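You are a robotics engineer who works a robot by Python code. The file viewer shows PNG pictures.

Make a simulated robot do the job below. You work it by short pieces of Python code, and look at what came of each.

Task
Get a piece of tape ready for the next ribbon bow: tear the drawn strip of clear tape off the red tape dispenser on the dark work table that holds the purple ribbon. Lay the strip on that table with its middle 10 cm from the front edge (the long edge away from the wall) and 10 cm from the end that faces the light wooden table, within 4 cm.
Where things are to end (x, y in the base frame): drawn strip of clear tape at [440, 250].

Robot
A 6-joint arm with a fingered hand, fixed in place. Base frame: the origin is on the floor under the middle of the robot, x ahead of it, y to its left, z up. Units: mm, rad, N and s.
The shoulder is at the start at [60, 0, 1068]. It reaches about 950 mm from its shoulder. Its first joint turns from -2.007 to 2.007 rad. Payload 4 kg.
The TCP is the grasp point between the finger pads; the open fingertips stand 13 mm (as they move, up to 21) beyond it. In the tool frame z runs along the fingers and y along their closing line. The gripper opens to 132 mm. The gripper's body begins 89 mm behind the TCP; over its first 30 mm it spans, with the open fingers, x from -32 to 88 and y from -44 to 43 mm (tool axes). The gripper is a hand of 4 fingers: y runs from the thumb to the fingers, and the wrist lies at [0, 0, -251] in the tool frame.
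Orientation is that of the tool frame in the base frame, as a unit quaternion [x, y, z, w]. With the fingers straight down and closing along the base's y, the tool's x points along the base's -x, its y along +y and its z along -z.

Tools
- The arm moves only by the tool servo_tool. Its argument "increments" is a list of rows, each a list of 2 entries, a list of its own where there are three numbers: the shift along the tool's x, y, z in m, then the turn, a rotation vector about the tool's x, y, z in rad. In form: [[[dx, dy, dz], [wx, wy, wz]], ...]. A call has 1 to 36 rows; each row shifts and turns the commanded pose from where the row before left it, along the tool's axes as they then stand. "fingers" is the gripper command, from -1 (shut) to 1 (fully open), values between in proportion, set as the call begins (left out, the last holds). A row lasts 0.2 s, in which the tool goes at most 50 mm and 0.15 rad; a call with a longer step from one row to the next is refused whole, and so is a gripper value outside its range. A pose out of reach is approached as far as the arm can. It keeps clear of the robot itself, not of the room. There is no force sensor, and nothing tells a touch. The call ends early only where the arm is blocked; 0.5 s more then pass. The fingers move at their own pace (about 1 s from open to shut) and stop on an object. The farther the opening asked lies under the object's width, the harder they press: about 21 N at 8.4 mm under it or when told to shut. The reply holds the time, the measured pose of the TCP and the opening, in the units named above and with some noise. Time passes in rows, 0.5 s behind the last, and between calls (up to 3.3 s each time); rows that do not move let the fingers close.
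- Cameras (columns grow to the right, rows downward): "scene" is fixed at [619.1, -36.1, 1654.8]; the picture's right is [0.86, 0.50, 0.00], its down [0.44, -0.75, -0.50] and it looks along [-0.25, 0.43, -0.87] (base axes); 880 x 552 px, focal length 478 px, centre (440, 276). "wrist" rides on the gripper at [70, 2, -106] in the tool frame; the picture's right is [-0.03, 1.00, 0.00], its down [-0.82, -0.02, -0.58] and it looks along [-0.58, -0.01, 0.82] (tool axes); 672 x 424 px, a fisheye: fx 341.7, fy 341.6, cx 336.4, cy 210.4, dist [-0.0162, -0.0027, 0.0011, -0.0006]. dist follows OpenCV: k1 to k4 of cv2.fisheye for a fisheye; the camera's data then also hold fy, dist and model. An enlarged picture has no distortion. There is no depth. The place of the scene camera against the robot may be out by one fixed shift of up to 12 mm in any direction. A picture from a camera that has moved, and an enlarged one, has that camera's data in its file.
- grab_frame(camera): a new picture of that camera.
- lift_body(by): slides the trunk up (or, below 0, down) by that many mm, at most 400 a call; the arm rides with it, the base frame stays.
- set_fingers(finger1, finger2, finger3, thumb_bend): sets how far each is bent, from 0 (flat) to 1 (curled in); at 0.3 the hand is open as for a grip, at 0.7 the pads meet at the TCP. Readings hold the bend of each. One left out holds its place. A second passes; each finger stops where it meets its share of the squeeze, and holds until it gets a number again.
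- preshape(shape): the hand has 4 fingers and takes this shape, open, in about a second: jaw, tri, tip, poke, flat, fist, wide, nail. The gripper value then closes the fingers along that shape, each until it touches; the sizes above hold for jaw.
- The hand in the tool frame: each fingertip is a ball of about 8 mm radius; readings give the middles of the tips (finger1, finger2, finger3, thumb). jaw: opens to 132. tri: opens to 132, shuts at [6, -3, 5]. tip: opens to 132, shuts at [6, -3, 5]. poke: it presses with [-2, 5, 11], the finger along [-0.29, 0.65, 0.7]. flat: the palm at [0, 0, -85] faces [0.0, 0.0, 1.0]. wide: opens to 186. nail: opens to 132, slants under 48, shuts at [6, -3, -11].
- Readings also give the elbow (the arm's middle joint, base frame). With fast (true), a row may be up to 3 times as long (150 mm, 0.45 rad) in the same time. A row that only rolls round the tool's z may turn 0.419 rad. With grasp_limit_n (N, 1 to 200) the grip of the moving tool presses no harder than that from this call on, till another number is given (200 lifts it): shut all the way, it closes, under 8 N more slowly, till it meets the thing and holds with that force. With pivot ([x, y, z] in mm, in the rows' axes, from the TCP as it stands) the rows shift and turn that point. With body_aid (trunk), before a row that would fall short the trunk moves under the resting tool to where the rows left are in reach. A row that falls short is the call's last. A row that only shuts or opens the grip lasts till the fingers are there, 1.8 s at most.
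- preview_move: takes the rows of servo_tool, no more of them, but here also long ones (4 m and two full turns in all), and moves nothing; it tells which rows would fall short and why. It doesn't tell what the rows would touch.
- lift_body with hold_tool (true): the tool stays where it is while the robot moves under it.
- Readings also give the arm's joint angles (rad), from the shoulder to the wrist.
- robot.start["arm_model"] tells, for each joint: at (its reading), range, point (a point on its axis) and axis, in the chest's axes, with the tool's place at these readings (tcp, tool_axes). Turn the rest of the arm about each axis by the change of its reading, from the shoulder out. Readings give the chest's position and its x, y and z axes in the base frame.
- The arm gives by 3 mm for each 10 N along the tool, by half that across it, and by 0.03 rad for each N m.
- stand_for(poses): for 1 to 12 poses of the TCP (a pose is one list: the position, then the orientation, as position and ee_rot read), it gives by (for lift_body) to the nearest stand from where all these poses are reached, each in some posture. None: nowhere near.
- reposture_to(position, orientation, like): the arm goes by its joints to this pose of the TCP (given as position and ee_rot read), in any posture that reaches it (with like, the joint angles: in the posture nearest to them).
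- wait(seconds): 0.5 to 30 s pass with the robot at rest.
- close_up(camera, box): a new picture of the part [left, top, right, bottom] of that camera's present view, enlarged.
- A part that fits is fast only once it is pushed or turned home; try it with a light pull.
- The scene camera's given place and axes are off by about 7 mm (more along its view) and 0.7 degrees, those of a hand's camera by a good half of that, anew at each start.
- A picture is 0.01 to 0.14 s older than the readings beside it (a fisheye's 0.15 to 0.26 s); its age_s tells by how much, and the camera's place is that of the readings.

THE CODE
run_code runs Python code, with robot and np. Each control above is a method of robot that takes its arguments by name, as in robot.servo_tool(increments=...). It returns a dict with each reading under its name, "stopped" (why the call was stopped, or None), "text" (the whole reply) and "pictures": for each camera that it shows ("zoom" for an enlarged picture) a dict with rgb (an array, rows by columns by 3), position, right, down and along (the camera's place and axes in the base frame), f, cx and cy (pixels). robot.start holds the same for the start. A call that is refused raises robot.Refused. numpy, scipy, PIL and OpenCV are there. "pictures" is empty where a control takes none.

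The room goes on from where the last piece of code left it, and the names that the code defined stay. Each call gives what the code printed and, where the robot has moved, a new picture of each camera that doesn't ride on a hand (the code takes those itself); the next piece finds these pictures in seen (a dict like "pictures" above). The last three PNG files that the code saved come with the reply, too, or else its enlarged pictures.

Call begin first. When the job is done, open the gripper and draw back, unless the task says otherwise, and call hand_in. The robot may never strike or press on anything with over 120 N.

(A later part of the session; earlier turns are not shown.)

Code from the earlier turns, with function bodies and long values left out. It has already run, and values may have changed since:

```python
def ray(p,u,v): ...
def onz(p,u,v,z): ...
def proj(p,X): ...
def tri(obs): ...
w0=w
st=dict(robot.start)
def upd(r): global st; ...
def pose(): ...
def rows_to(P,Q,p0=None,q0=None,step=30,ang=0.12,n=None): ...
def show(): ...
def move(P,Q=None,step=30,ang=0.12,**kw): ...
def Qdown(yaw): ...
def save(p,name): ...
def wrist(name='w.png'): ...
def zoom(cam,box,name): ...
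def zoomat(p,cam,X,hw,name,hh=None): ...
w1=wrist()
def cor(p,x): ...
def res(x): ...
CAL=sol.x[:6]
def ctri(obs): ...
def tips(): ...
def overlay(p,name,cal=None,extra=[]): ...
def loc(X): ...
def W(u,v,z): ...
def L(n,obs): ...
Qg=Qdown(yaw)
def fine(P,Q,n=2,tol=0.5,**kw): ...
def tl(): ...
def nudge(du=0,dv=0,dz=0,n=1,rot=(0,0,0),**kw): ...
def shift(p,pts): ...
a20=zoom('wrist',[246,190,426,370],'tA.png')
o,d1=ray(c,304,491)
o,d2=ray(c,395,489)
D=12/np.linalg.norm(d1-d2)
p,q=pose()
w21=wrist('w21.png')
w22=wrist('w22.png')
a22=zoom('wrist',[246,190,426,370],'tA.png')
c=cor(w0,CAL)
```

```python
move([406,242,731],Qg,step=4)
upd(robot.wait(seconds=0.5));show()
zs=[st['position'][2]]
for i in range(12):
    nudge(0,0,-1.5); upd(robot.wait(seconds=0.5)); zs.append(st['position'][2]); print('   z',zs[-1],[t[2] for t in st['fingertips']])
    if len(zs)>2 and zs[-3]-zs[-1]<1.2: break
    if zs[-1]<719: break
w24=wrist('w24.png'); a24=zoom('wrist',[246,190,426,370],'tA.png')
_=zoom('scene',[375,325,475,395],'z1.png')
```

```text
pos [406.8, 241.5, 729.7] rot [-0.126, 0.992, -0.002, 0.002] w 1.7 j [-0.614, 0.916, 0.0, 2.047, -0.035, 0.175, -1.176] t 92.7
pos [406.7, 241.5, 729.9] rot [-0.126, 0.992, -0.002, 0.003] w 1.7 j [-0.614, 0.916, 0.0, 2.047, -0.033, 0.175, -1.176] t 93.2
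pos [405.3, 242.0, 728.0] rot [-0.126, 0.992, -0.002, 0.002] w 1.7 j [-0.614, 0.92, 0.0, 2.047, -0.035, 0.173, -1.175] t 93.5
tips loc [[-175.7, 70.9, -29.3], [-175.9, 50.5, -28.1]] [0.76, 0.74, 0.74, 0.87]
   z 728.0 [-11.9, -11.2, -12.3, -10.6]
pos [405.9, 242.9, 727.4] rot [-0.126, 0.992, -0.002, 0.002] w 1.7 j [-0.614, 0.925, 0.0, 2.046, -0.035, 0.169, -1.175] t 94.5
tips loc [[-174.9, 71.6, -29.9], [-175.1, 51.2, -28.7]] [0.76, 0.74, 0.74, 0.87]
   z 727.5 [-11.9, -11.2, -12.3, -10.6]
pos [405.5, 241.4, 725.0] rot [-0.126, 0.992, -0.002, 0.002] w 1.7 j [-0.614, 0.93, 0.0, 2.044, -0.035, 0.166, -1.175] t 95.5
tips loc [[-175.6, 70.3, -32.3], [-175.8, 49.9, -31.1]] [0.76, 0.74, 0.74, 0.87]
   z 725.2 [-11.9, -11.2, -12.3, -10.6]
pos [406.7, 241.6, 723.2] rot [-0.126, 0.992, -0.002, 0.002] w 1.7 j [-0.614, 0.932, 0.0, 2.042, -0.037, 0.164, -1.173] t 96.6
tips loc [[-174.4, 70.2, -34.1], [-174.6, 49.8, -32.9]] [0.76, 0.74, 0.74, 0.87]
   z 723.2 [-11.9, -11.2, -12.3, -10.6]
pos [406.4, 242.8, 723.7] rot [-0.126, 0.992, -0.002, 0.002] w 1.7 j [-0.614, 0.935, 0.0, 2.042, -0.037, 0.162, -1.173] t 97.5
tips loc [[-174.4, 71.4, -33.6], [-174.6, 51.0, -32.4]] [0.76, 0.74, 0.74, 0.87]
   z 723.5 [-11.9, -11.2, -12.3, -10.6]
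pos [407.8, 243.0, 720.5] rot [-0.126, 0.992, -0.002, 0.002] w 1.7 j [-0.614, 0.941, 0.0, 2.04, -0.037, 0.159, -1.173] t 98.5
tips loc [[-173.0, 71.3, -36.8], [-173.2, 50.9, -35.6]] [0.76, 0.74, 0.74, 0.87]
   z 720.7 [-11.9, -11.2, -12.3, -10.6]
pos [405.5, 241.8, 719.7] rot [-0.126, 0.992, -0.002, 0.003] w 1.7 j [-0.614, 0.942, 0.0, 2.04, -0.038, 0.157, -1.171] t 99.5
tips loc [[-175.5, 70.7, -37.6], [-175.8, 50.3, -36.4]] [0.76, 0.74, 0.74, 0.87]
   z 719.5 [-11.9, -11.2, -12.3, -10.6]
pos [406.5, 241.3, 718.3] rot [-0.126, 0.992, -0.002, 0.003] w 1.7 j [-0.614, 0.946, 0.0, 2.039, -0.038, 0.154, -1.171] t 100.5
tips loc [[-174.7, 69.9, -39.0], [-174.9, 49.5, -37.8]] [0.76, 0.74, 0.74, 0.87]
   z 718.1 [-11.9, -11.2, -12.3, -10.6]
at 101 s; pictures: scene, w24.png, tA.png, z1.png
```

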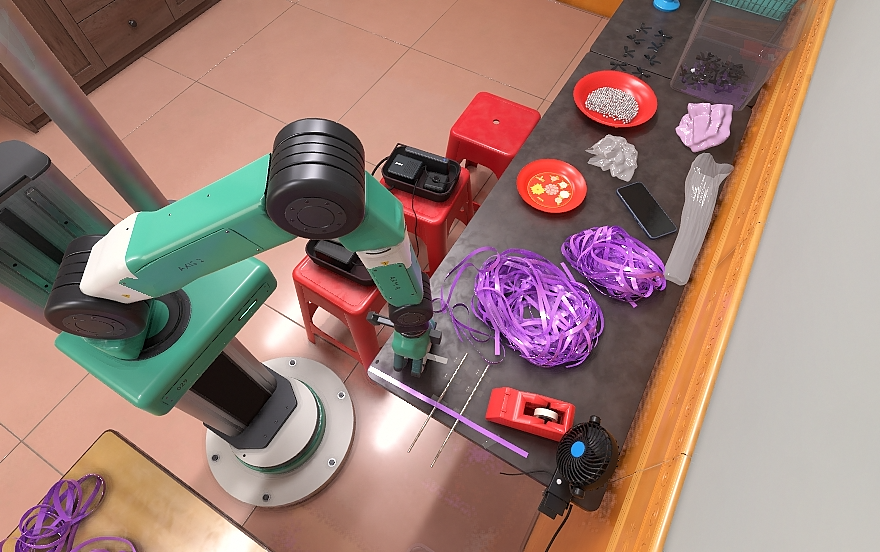

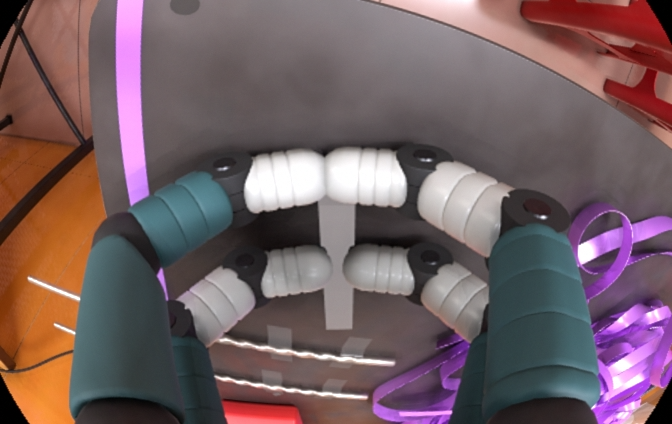

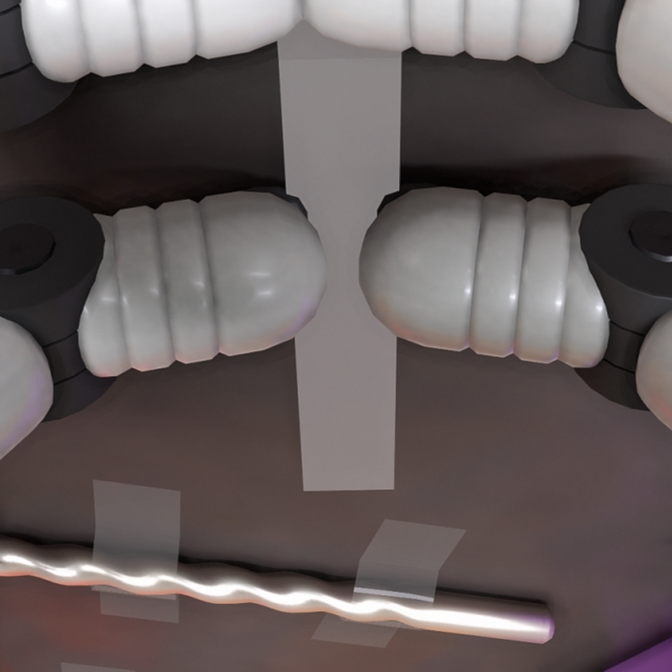

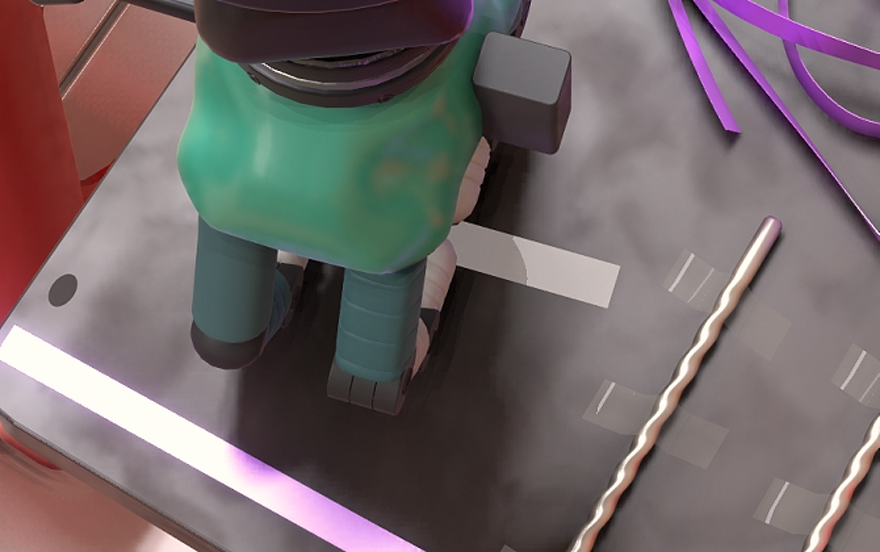

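```python
f0=np.array(st['fingertips'])
for i in range(5):
    nudge(0,0,-1.2); upd(robot.wait(seconds=0.5)); zs.append(st['position'][2]); print('   z',zs[-1],[t[2] for t in st['fingertips']])
    if zs[-3]-zs[-1]<1.0 or np.abs(np.array(st['fingertips'])-f0).max()>0.5: break
w24=wrist('w24.png'); a24=zoom('wrist',[246,190,426,370],'tA.png')
_=zoom('scene',[375,325,475,395],'z1.png')
```

```text
pos [407.0, 241.9, 716.4] rot [-0.126, 0.992, -0.002, 0.002] w 1.7 j [-0.614, 0.949, 0.0, 2.039, -0.038, 0.152, -1.171] t 101.4
tips loc [[-174.0, 70.4, -40.9], [-174.2, 50.0, -39.7]] [0.76, 0.74, 0.74, 0.87]
   z 716.4 [-11.9, -11.2, -12.3, -10.6]
pos [407.0, 242.0, 716.0] rot [-0.126, 0.992, -0.002, 0.002] w 1.5 j [-0.614, 0.951, 0.0, 2.037, -0.038, 0.152, -1.171] t 102.4
tips loc [[-174.0, 70.5, -41.3], [-174.2, 50.1, -40.1]] [0.76, 0.74, 0.74, 0.87]
   z 715.9 [-11.9, -11.2, -12.3, -10.6]
pos [405.7, 244.1, 715.4] rot [-0.126, 0.992, -0.002, 0.002] w 2.1 j [-0.614, 0.953, 0.0, 2.035, -0.035, 0.152, -1.173] t 103.3
tips loc [[-174.8, 72.8, -41.9], [-175.0, 52.4, -40.7]] [0.77, 0.74, 0.74, 0.87]
   z 715.3 [-13.1, -11.2, -12.3, -12.2]
at 104 s; pictures: scene, w24.png, tA.png, z1.png
```

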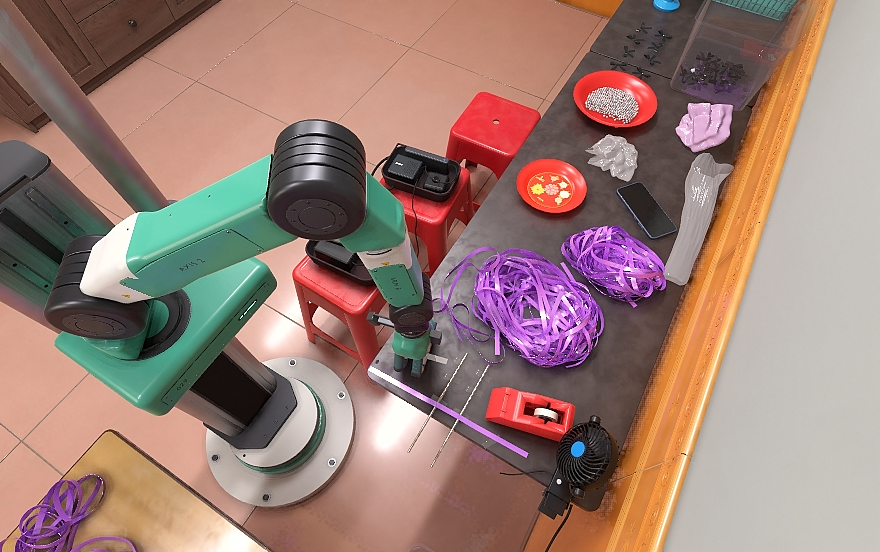

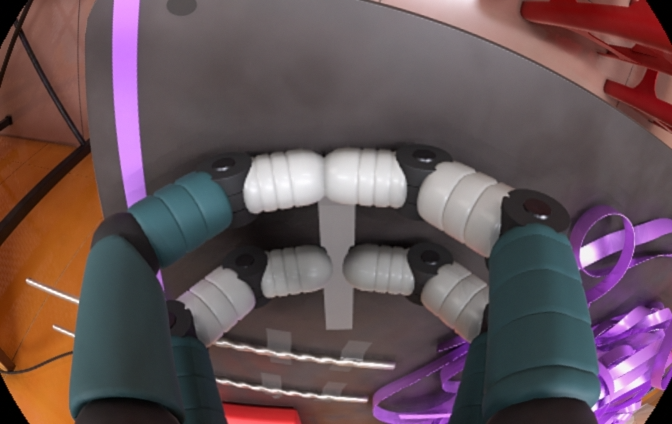

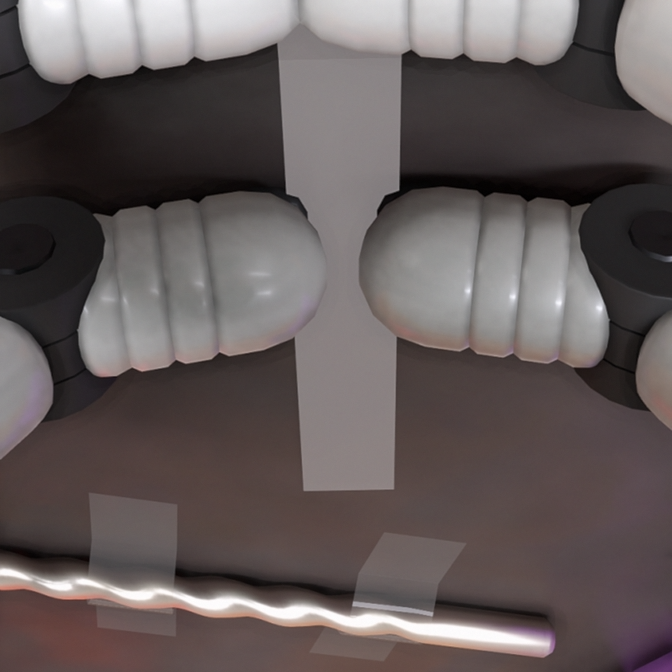

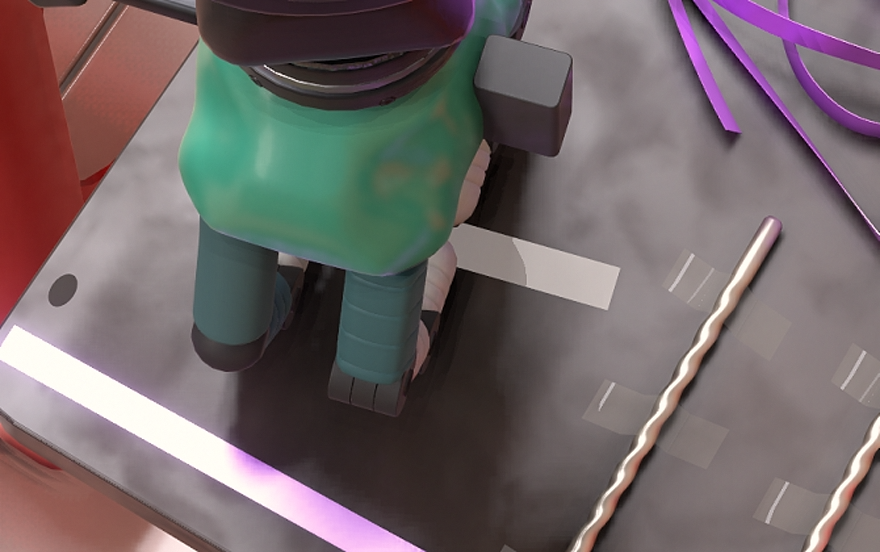

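```python
nudge(0,0,1.5)
for f in (-0.85,-0.72,-0.58):
    upd(robot.servo_tool(increments=[[[0,0,0],[0,0,0]]]*4,fingers=f));print(st['width'],st['fingertips'])
upd(robot.wait(seconds=1))
w25=wrist('w24.png'); a25=zoom('wrist',[246,190,426,370],'tA.png')
_=zoom('scene',[375,325,475,395],'z1.png')
```

```text
pos [405.6, 244.1, 715.4] rot [-0.126, 0.992, -0.002, 0.001] w 2.1 j [-0.614, 0.953, 0.0, 2.035, -0.033, 0.154, -1.175] t 104.1
tips loc [[-174.8, 72.9, -41.9], [-175.0, 52.5, -40.7]] [0.77, 0.74, 0.74, 0.87]
11.1 [[18.1, 13.8, -10.0], [-18.2, 13.5, -9.7], [-18.2, -13.7, -9.7], [18.1, -14.2, -11.3]]
17.4 [[17.9, 14.0, -13.0], [-17.6, 12.6, -13.3], [-18.0, -14.5, -12.6], [18.2, -15.6, -12.3]]
24.4 [[18.3, 18.1, -12.2], [-17.9, 18.7, -13.1], [-18.0, -17.8, -11.5], [17.8, -17.6, -12.4]]
at 110 s; pictures: scene, w24.png, tA.png, z1.png
```

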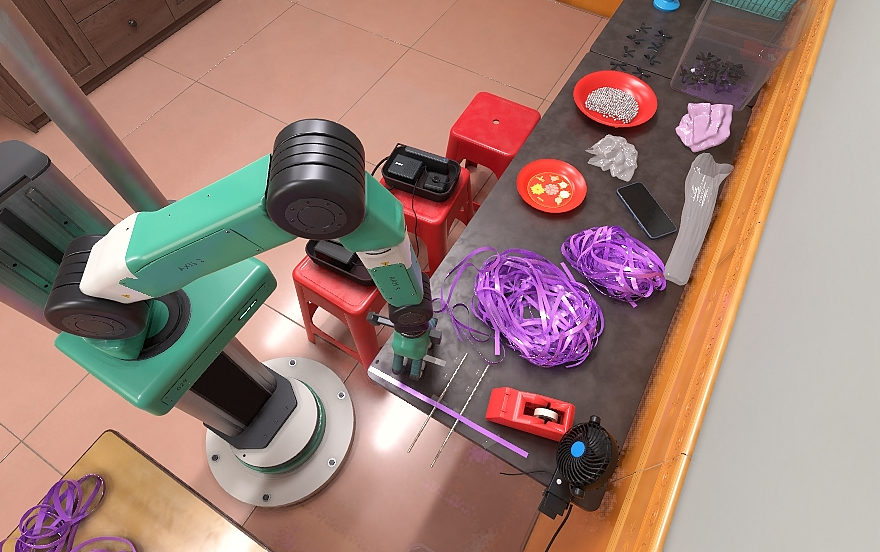

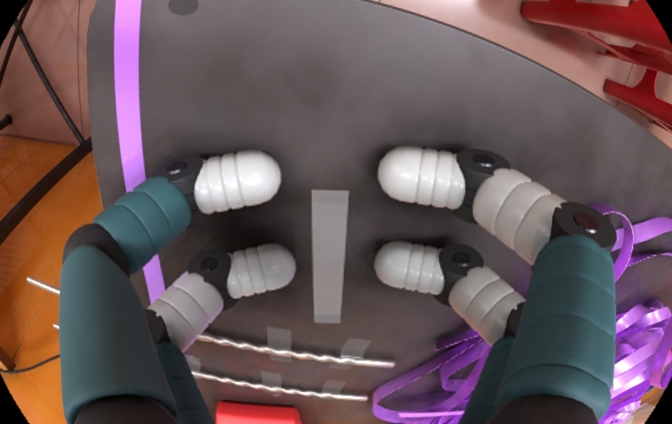

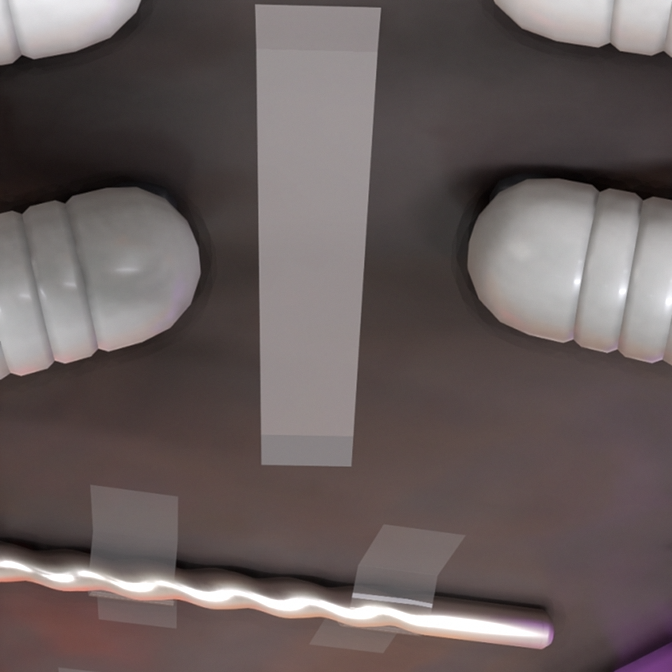

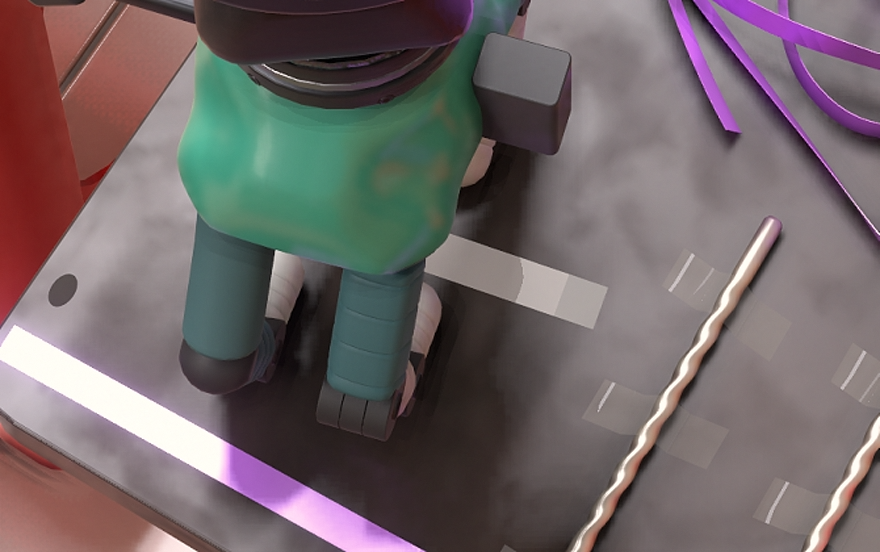

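```python
nudge(0,0,24,n=6)
move([406,243,860],Qg,step=20)
upd(robot.preshape(shape='jaw'))
move([400,245,900],Qdown(0),step=20,fingers=1,grasp_limit_n=200)
upd(robot.wait(seconds=1))
c=cor(a25,CAL);cs=[onz(c,u,v,718) for u,v in ((256,5),(380,8),(262,464),(352,466))];mid=np.mean(cs,0);print('corners',np.round(cs,1),'mid',mid)
w26=wrist('w26.png'); overlay(w26,'w26.png',extra=cs)
move([300,360,1000],Qdown(0),step=25)
upd(robot.wait(seconds=2))
zf=zoom('scene',[350,310,650,530],'z1.png')
w27=wrist('w27.png')
```

```text
pos [405.6, 242.0, 740.4] rot [-0.126, 0.992, -0.002, 0.003] w 28.5 j [-0.614, 0.892, 0.0, 2.058, -0.031, 0.19, -1.178] t 111.7
tips loc [[-176.0, 82.1, -17.4], [-176.1, 37.8, -18.6]] [0.66, 0.67, 0.66, 0.52]
pos [407.2, 242.0, 859.9] rot [-0.121, 0.993, 0.003, 0.002] w 28.5 j [-0.607, 0.607, 0.0, 2.066, 0.005, 0.463, -1.211] t 113.2
pos [398.3, 246.8, 900.4] rot [0.001, 1.0, 0.0, -0.001] w 131.5 j [-0.627, 0.517, 0.0, 2.049, 0.003, 0.578, -0.944] t 115.3
corners [[401.6 233.1 718. ]
 [399.2 245.3 718. ]
 [474.6 247.7 718. ]
 [472.4 259.9 718. ]] mid [436.93  246.502 718.   ]
pos [303.2, 357.6, 1000.7] rot [0.0, 1.0, 0.0, -0.001] w 131.5 j [-0.976, 0.372, 0.0, 1.88, 0.002, 0.89, -0.595] t 118.4
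at 120 s; pictures: scene, w26.png, z1.png, w27.png
```

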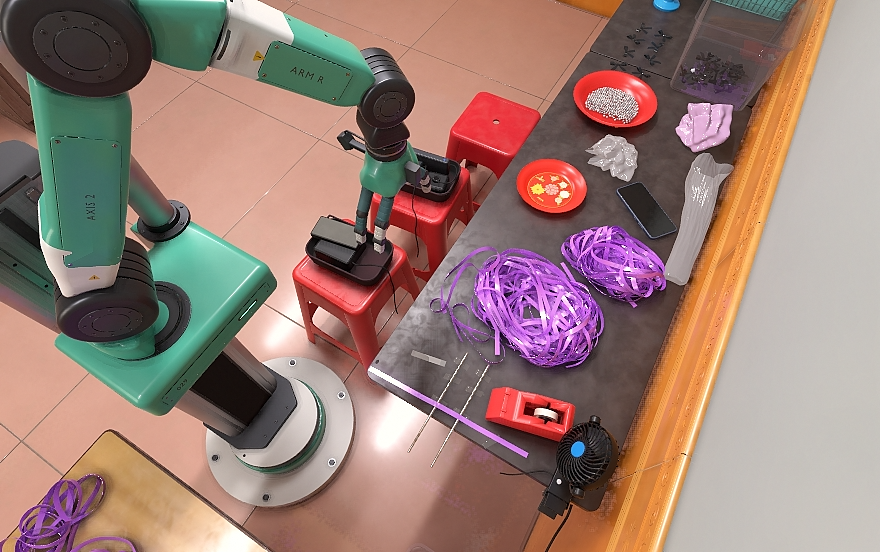

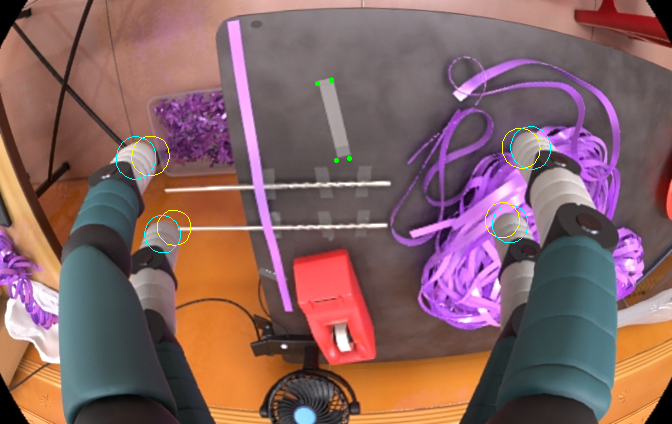

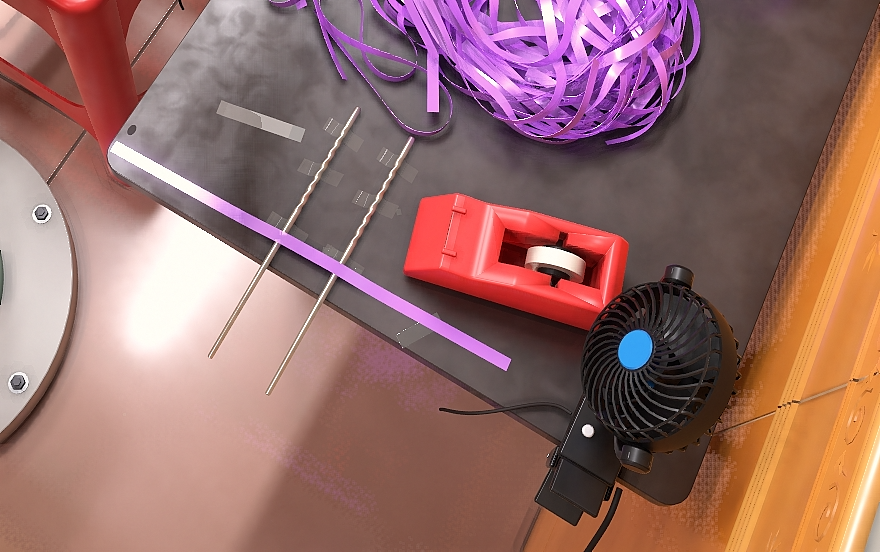

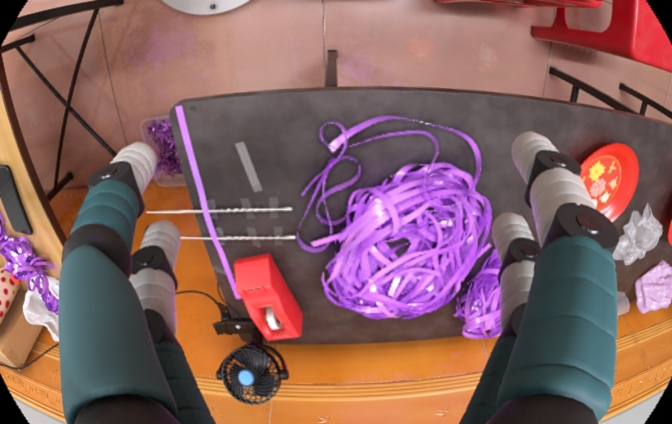

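Request:
hand_in()

```text
Handed in.
```

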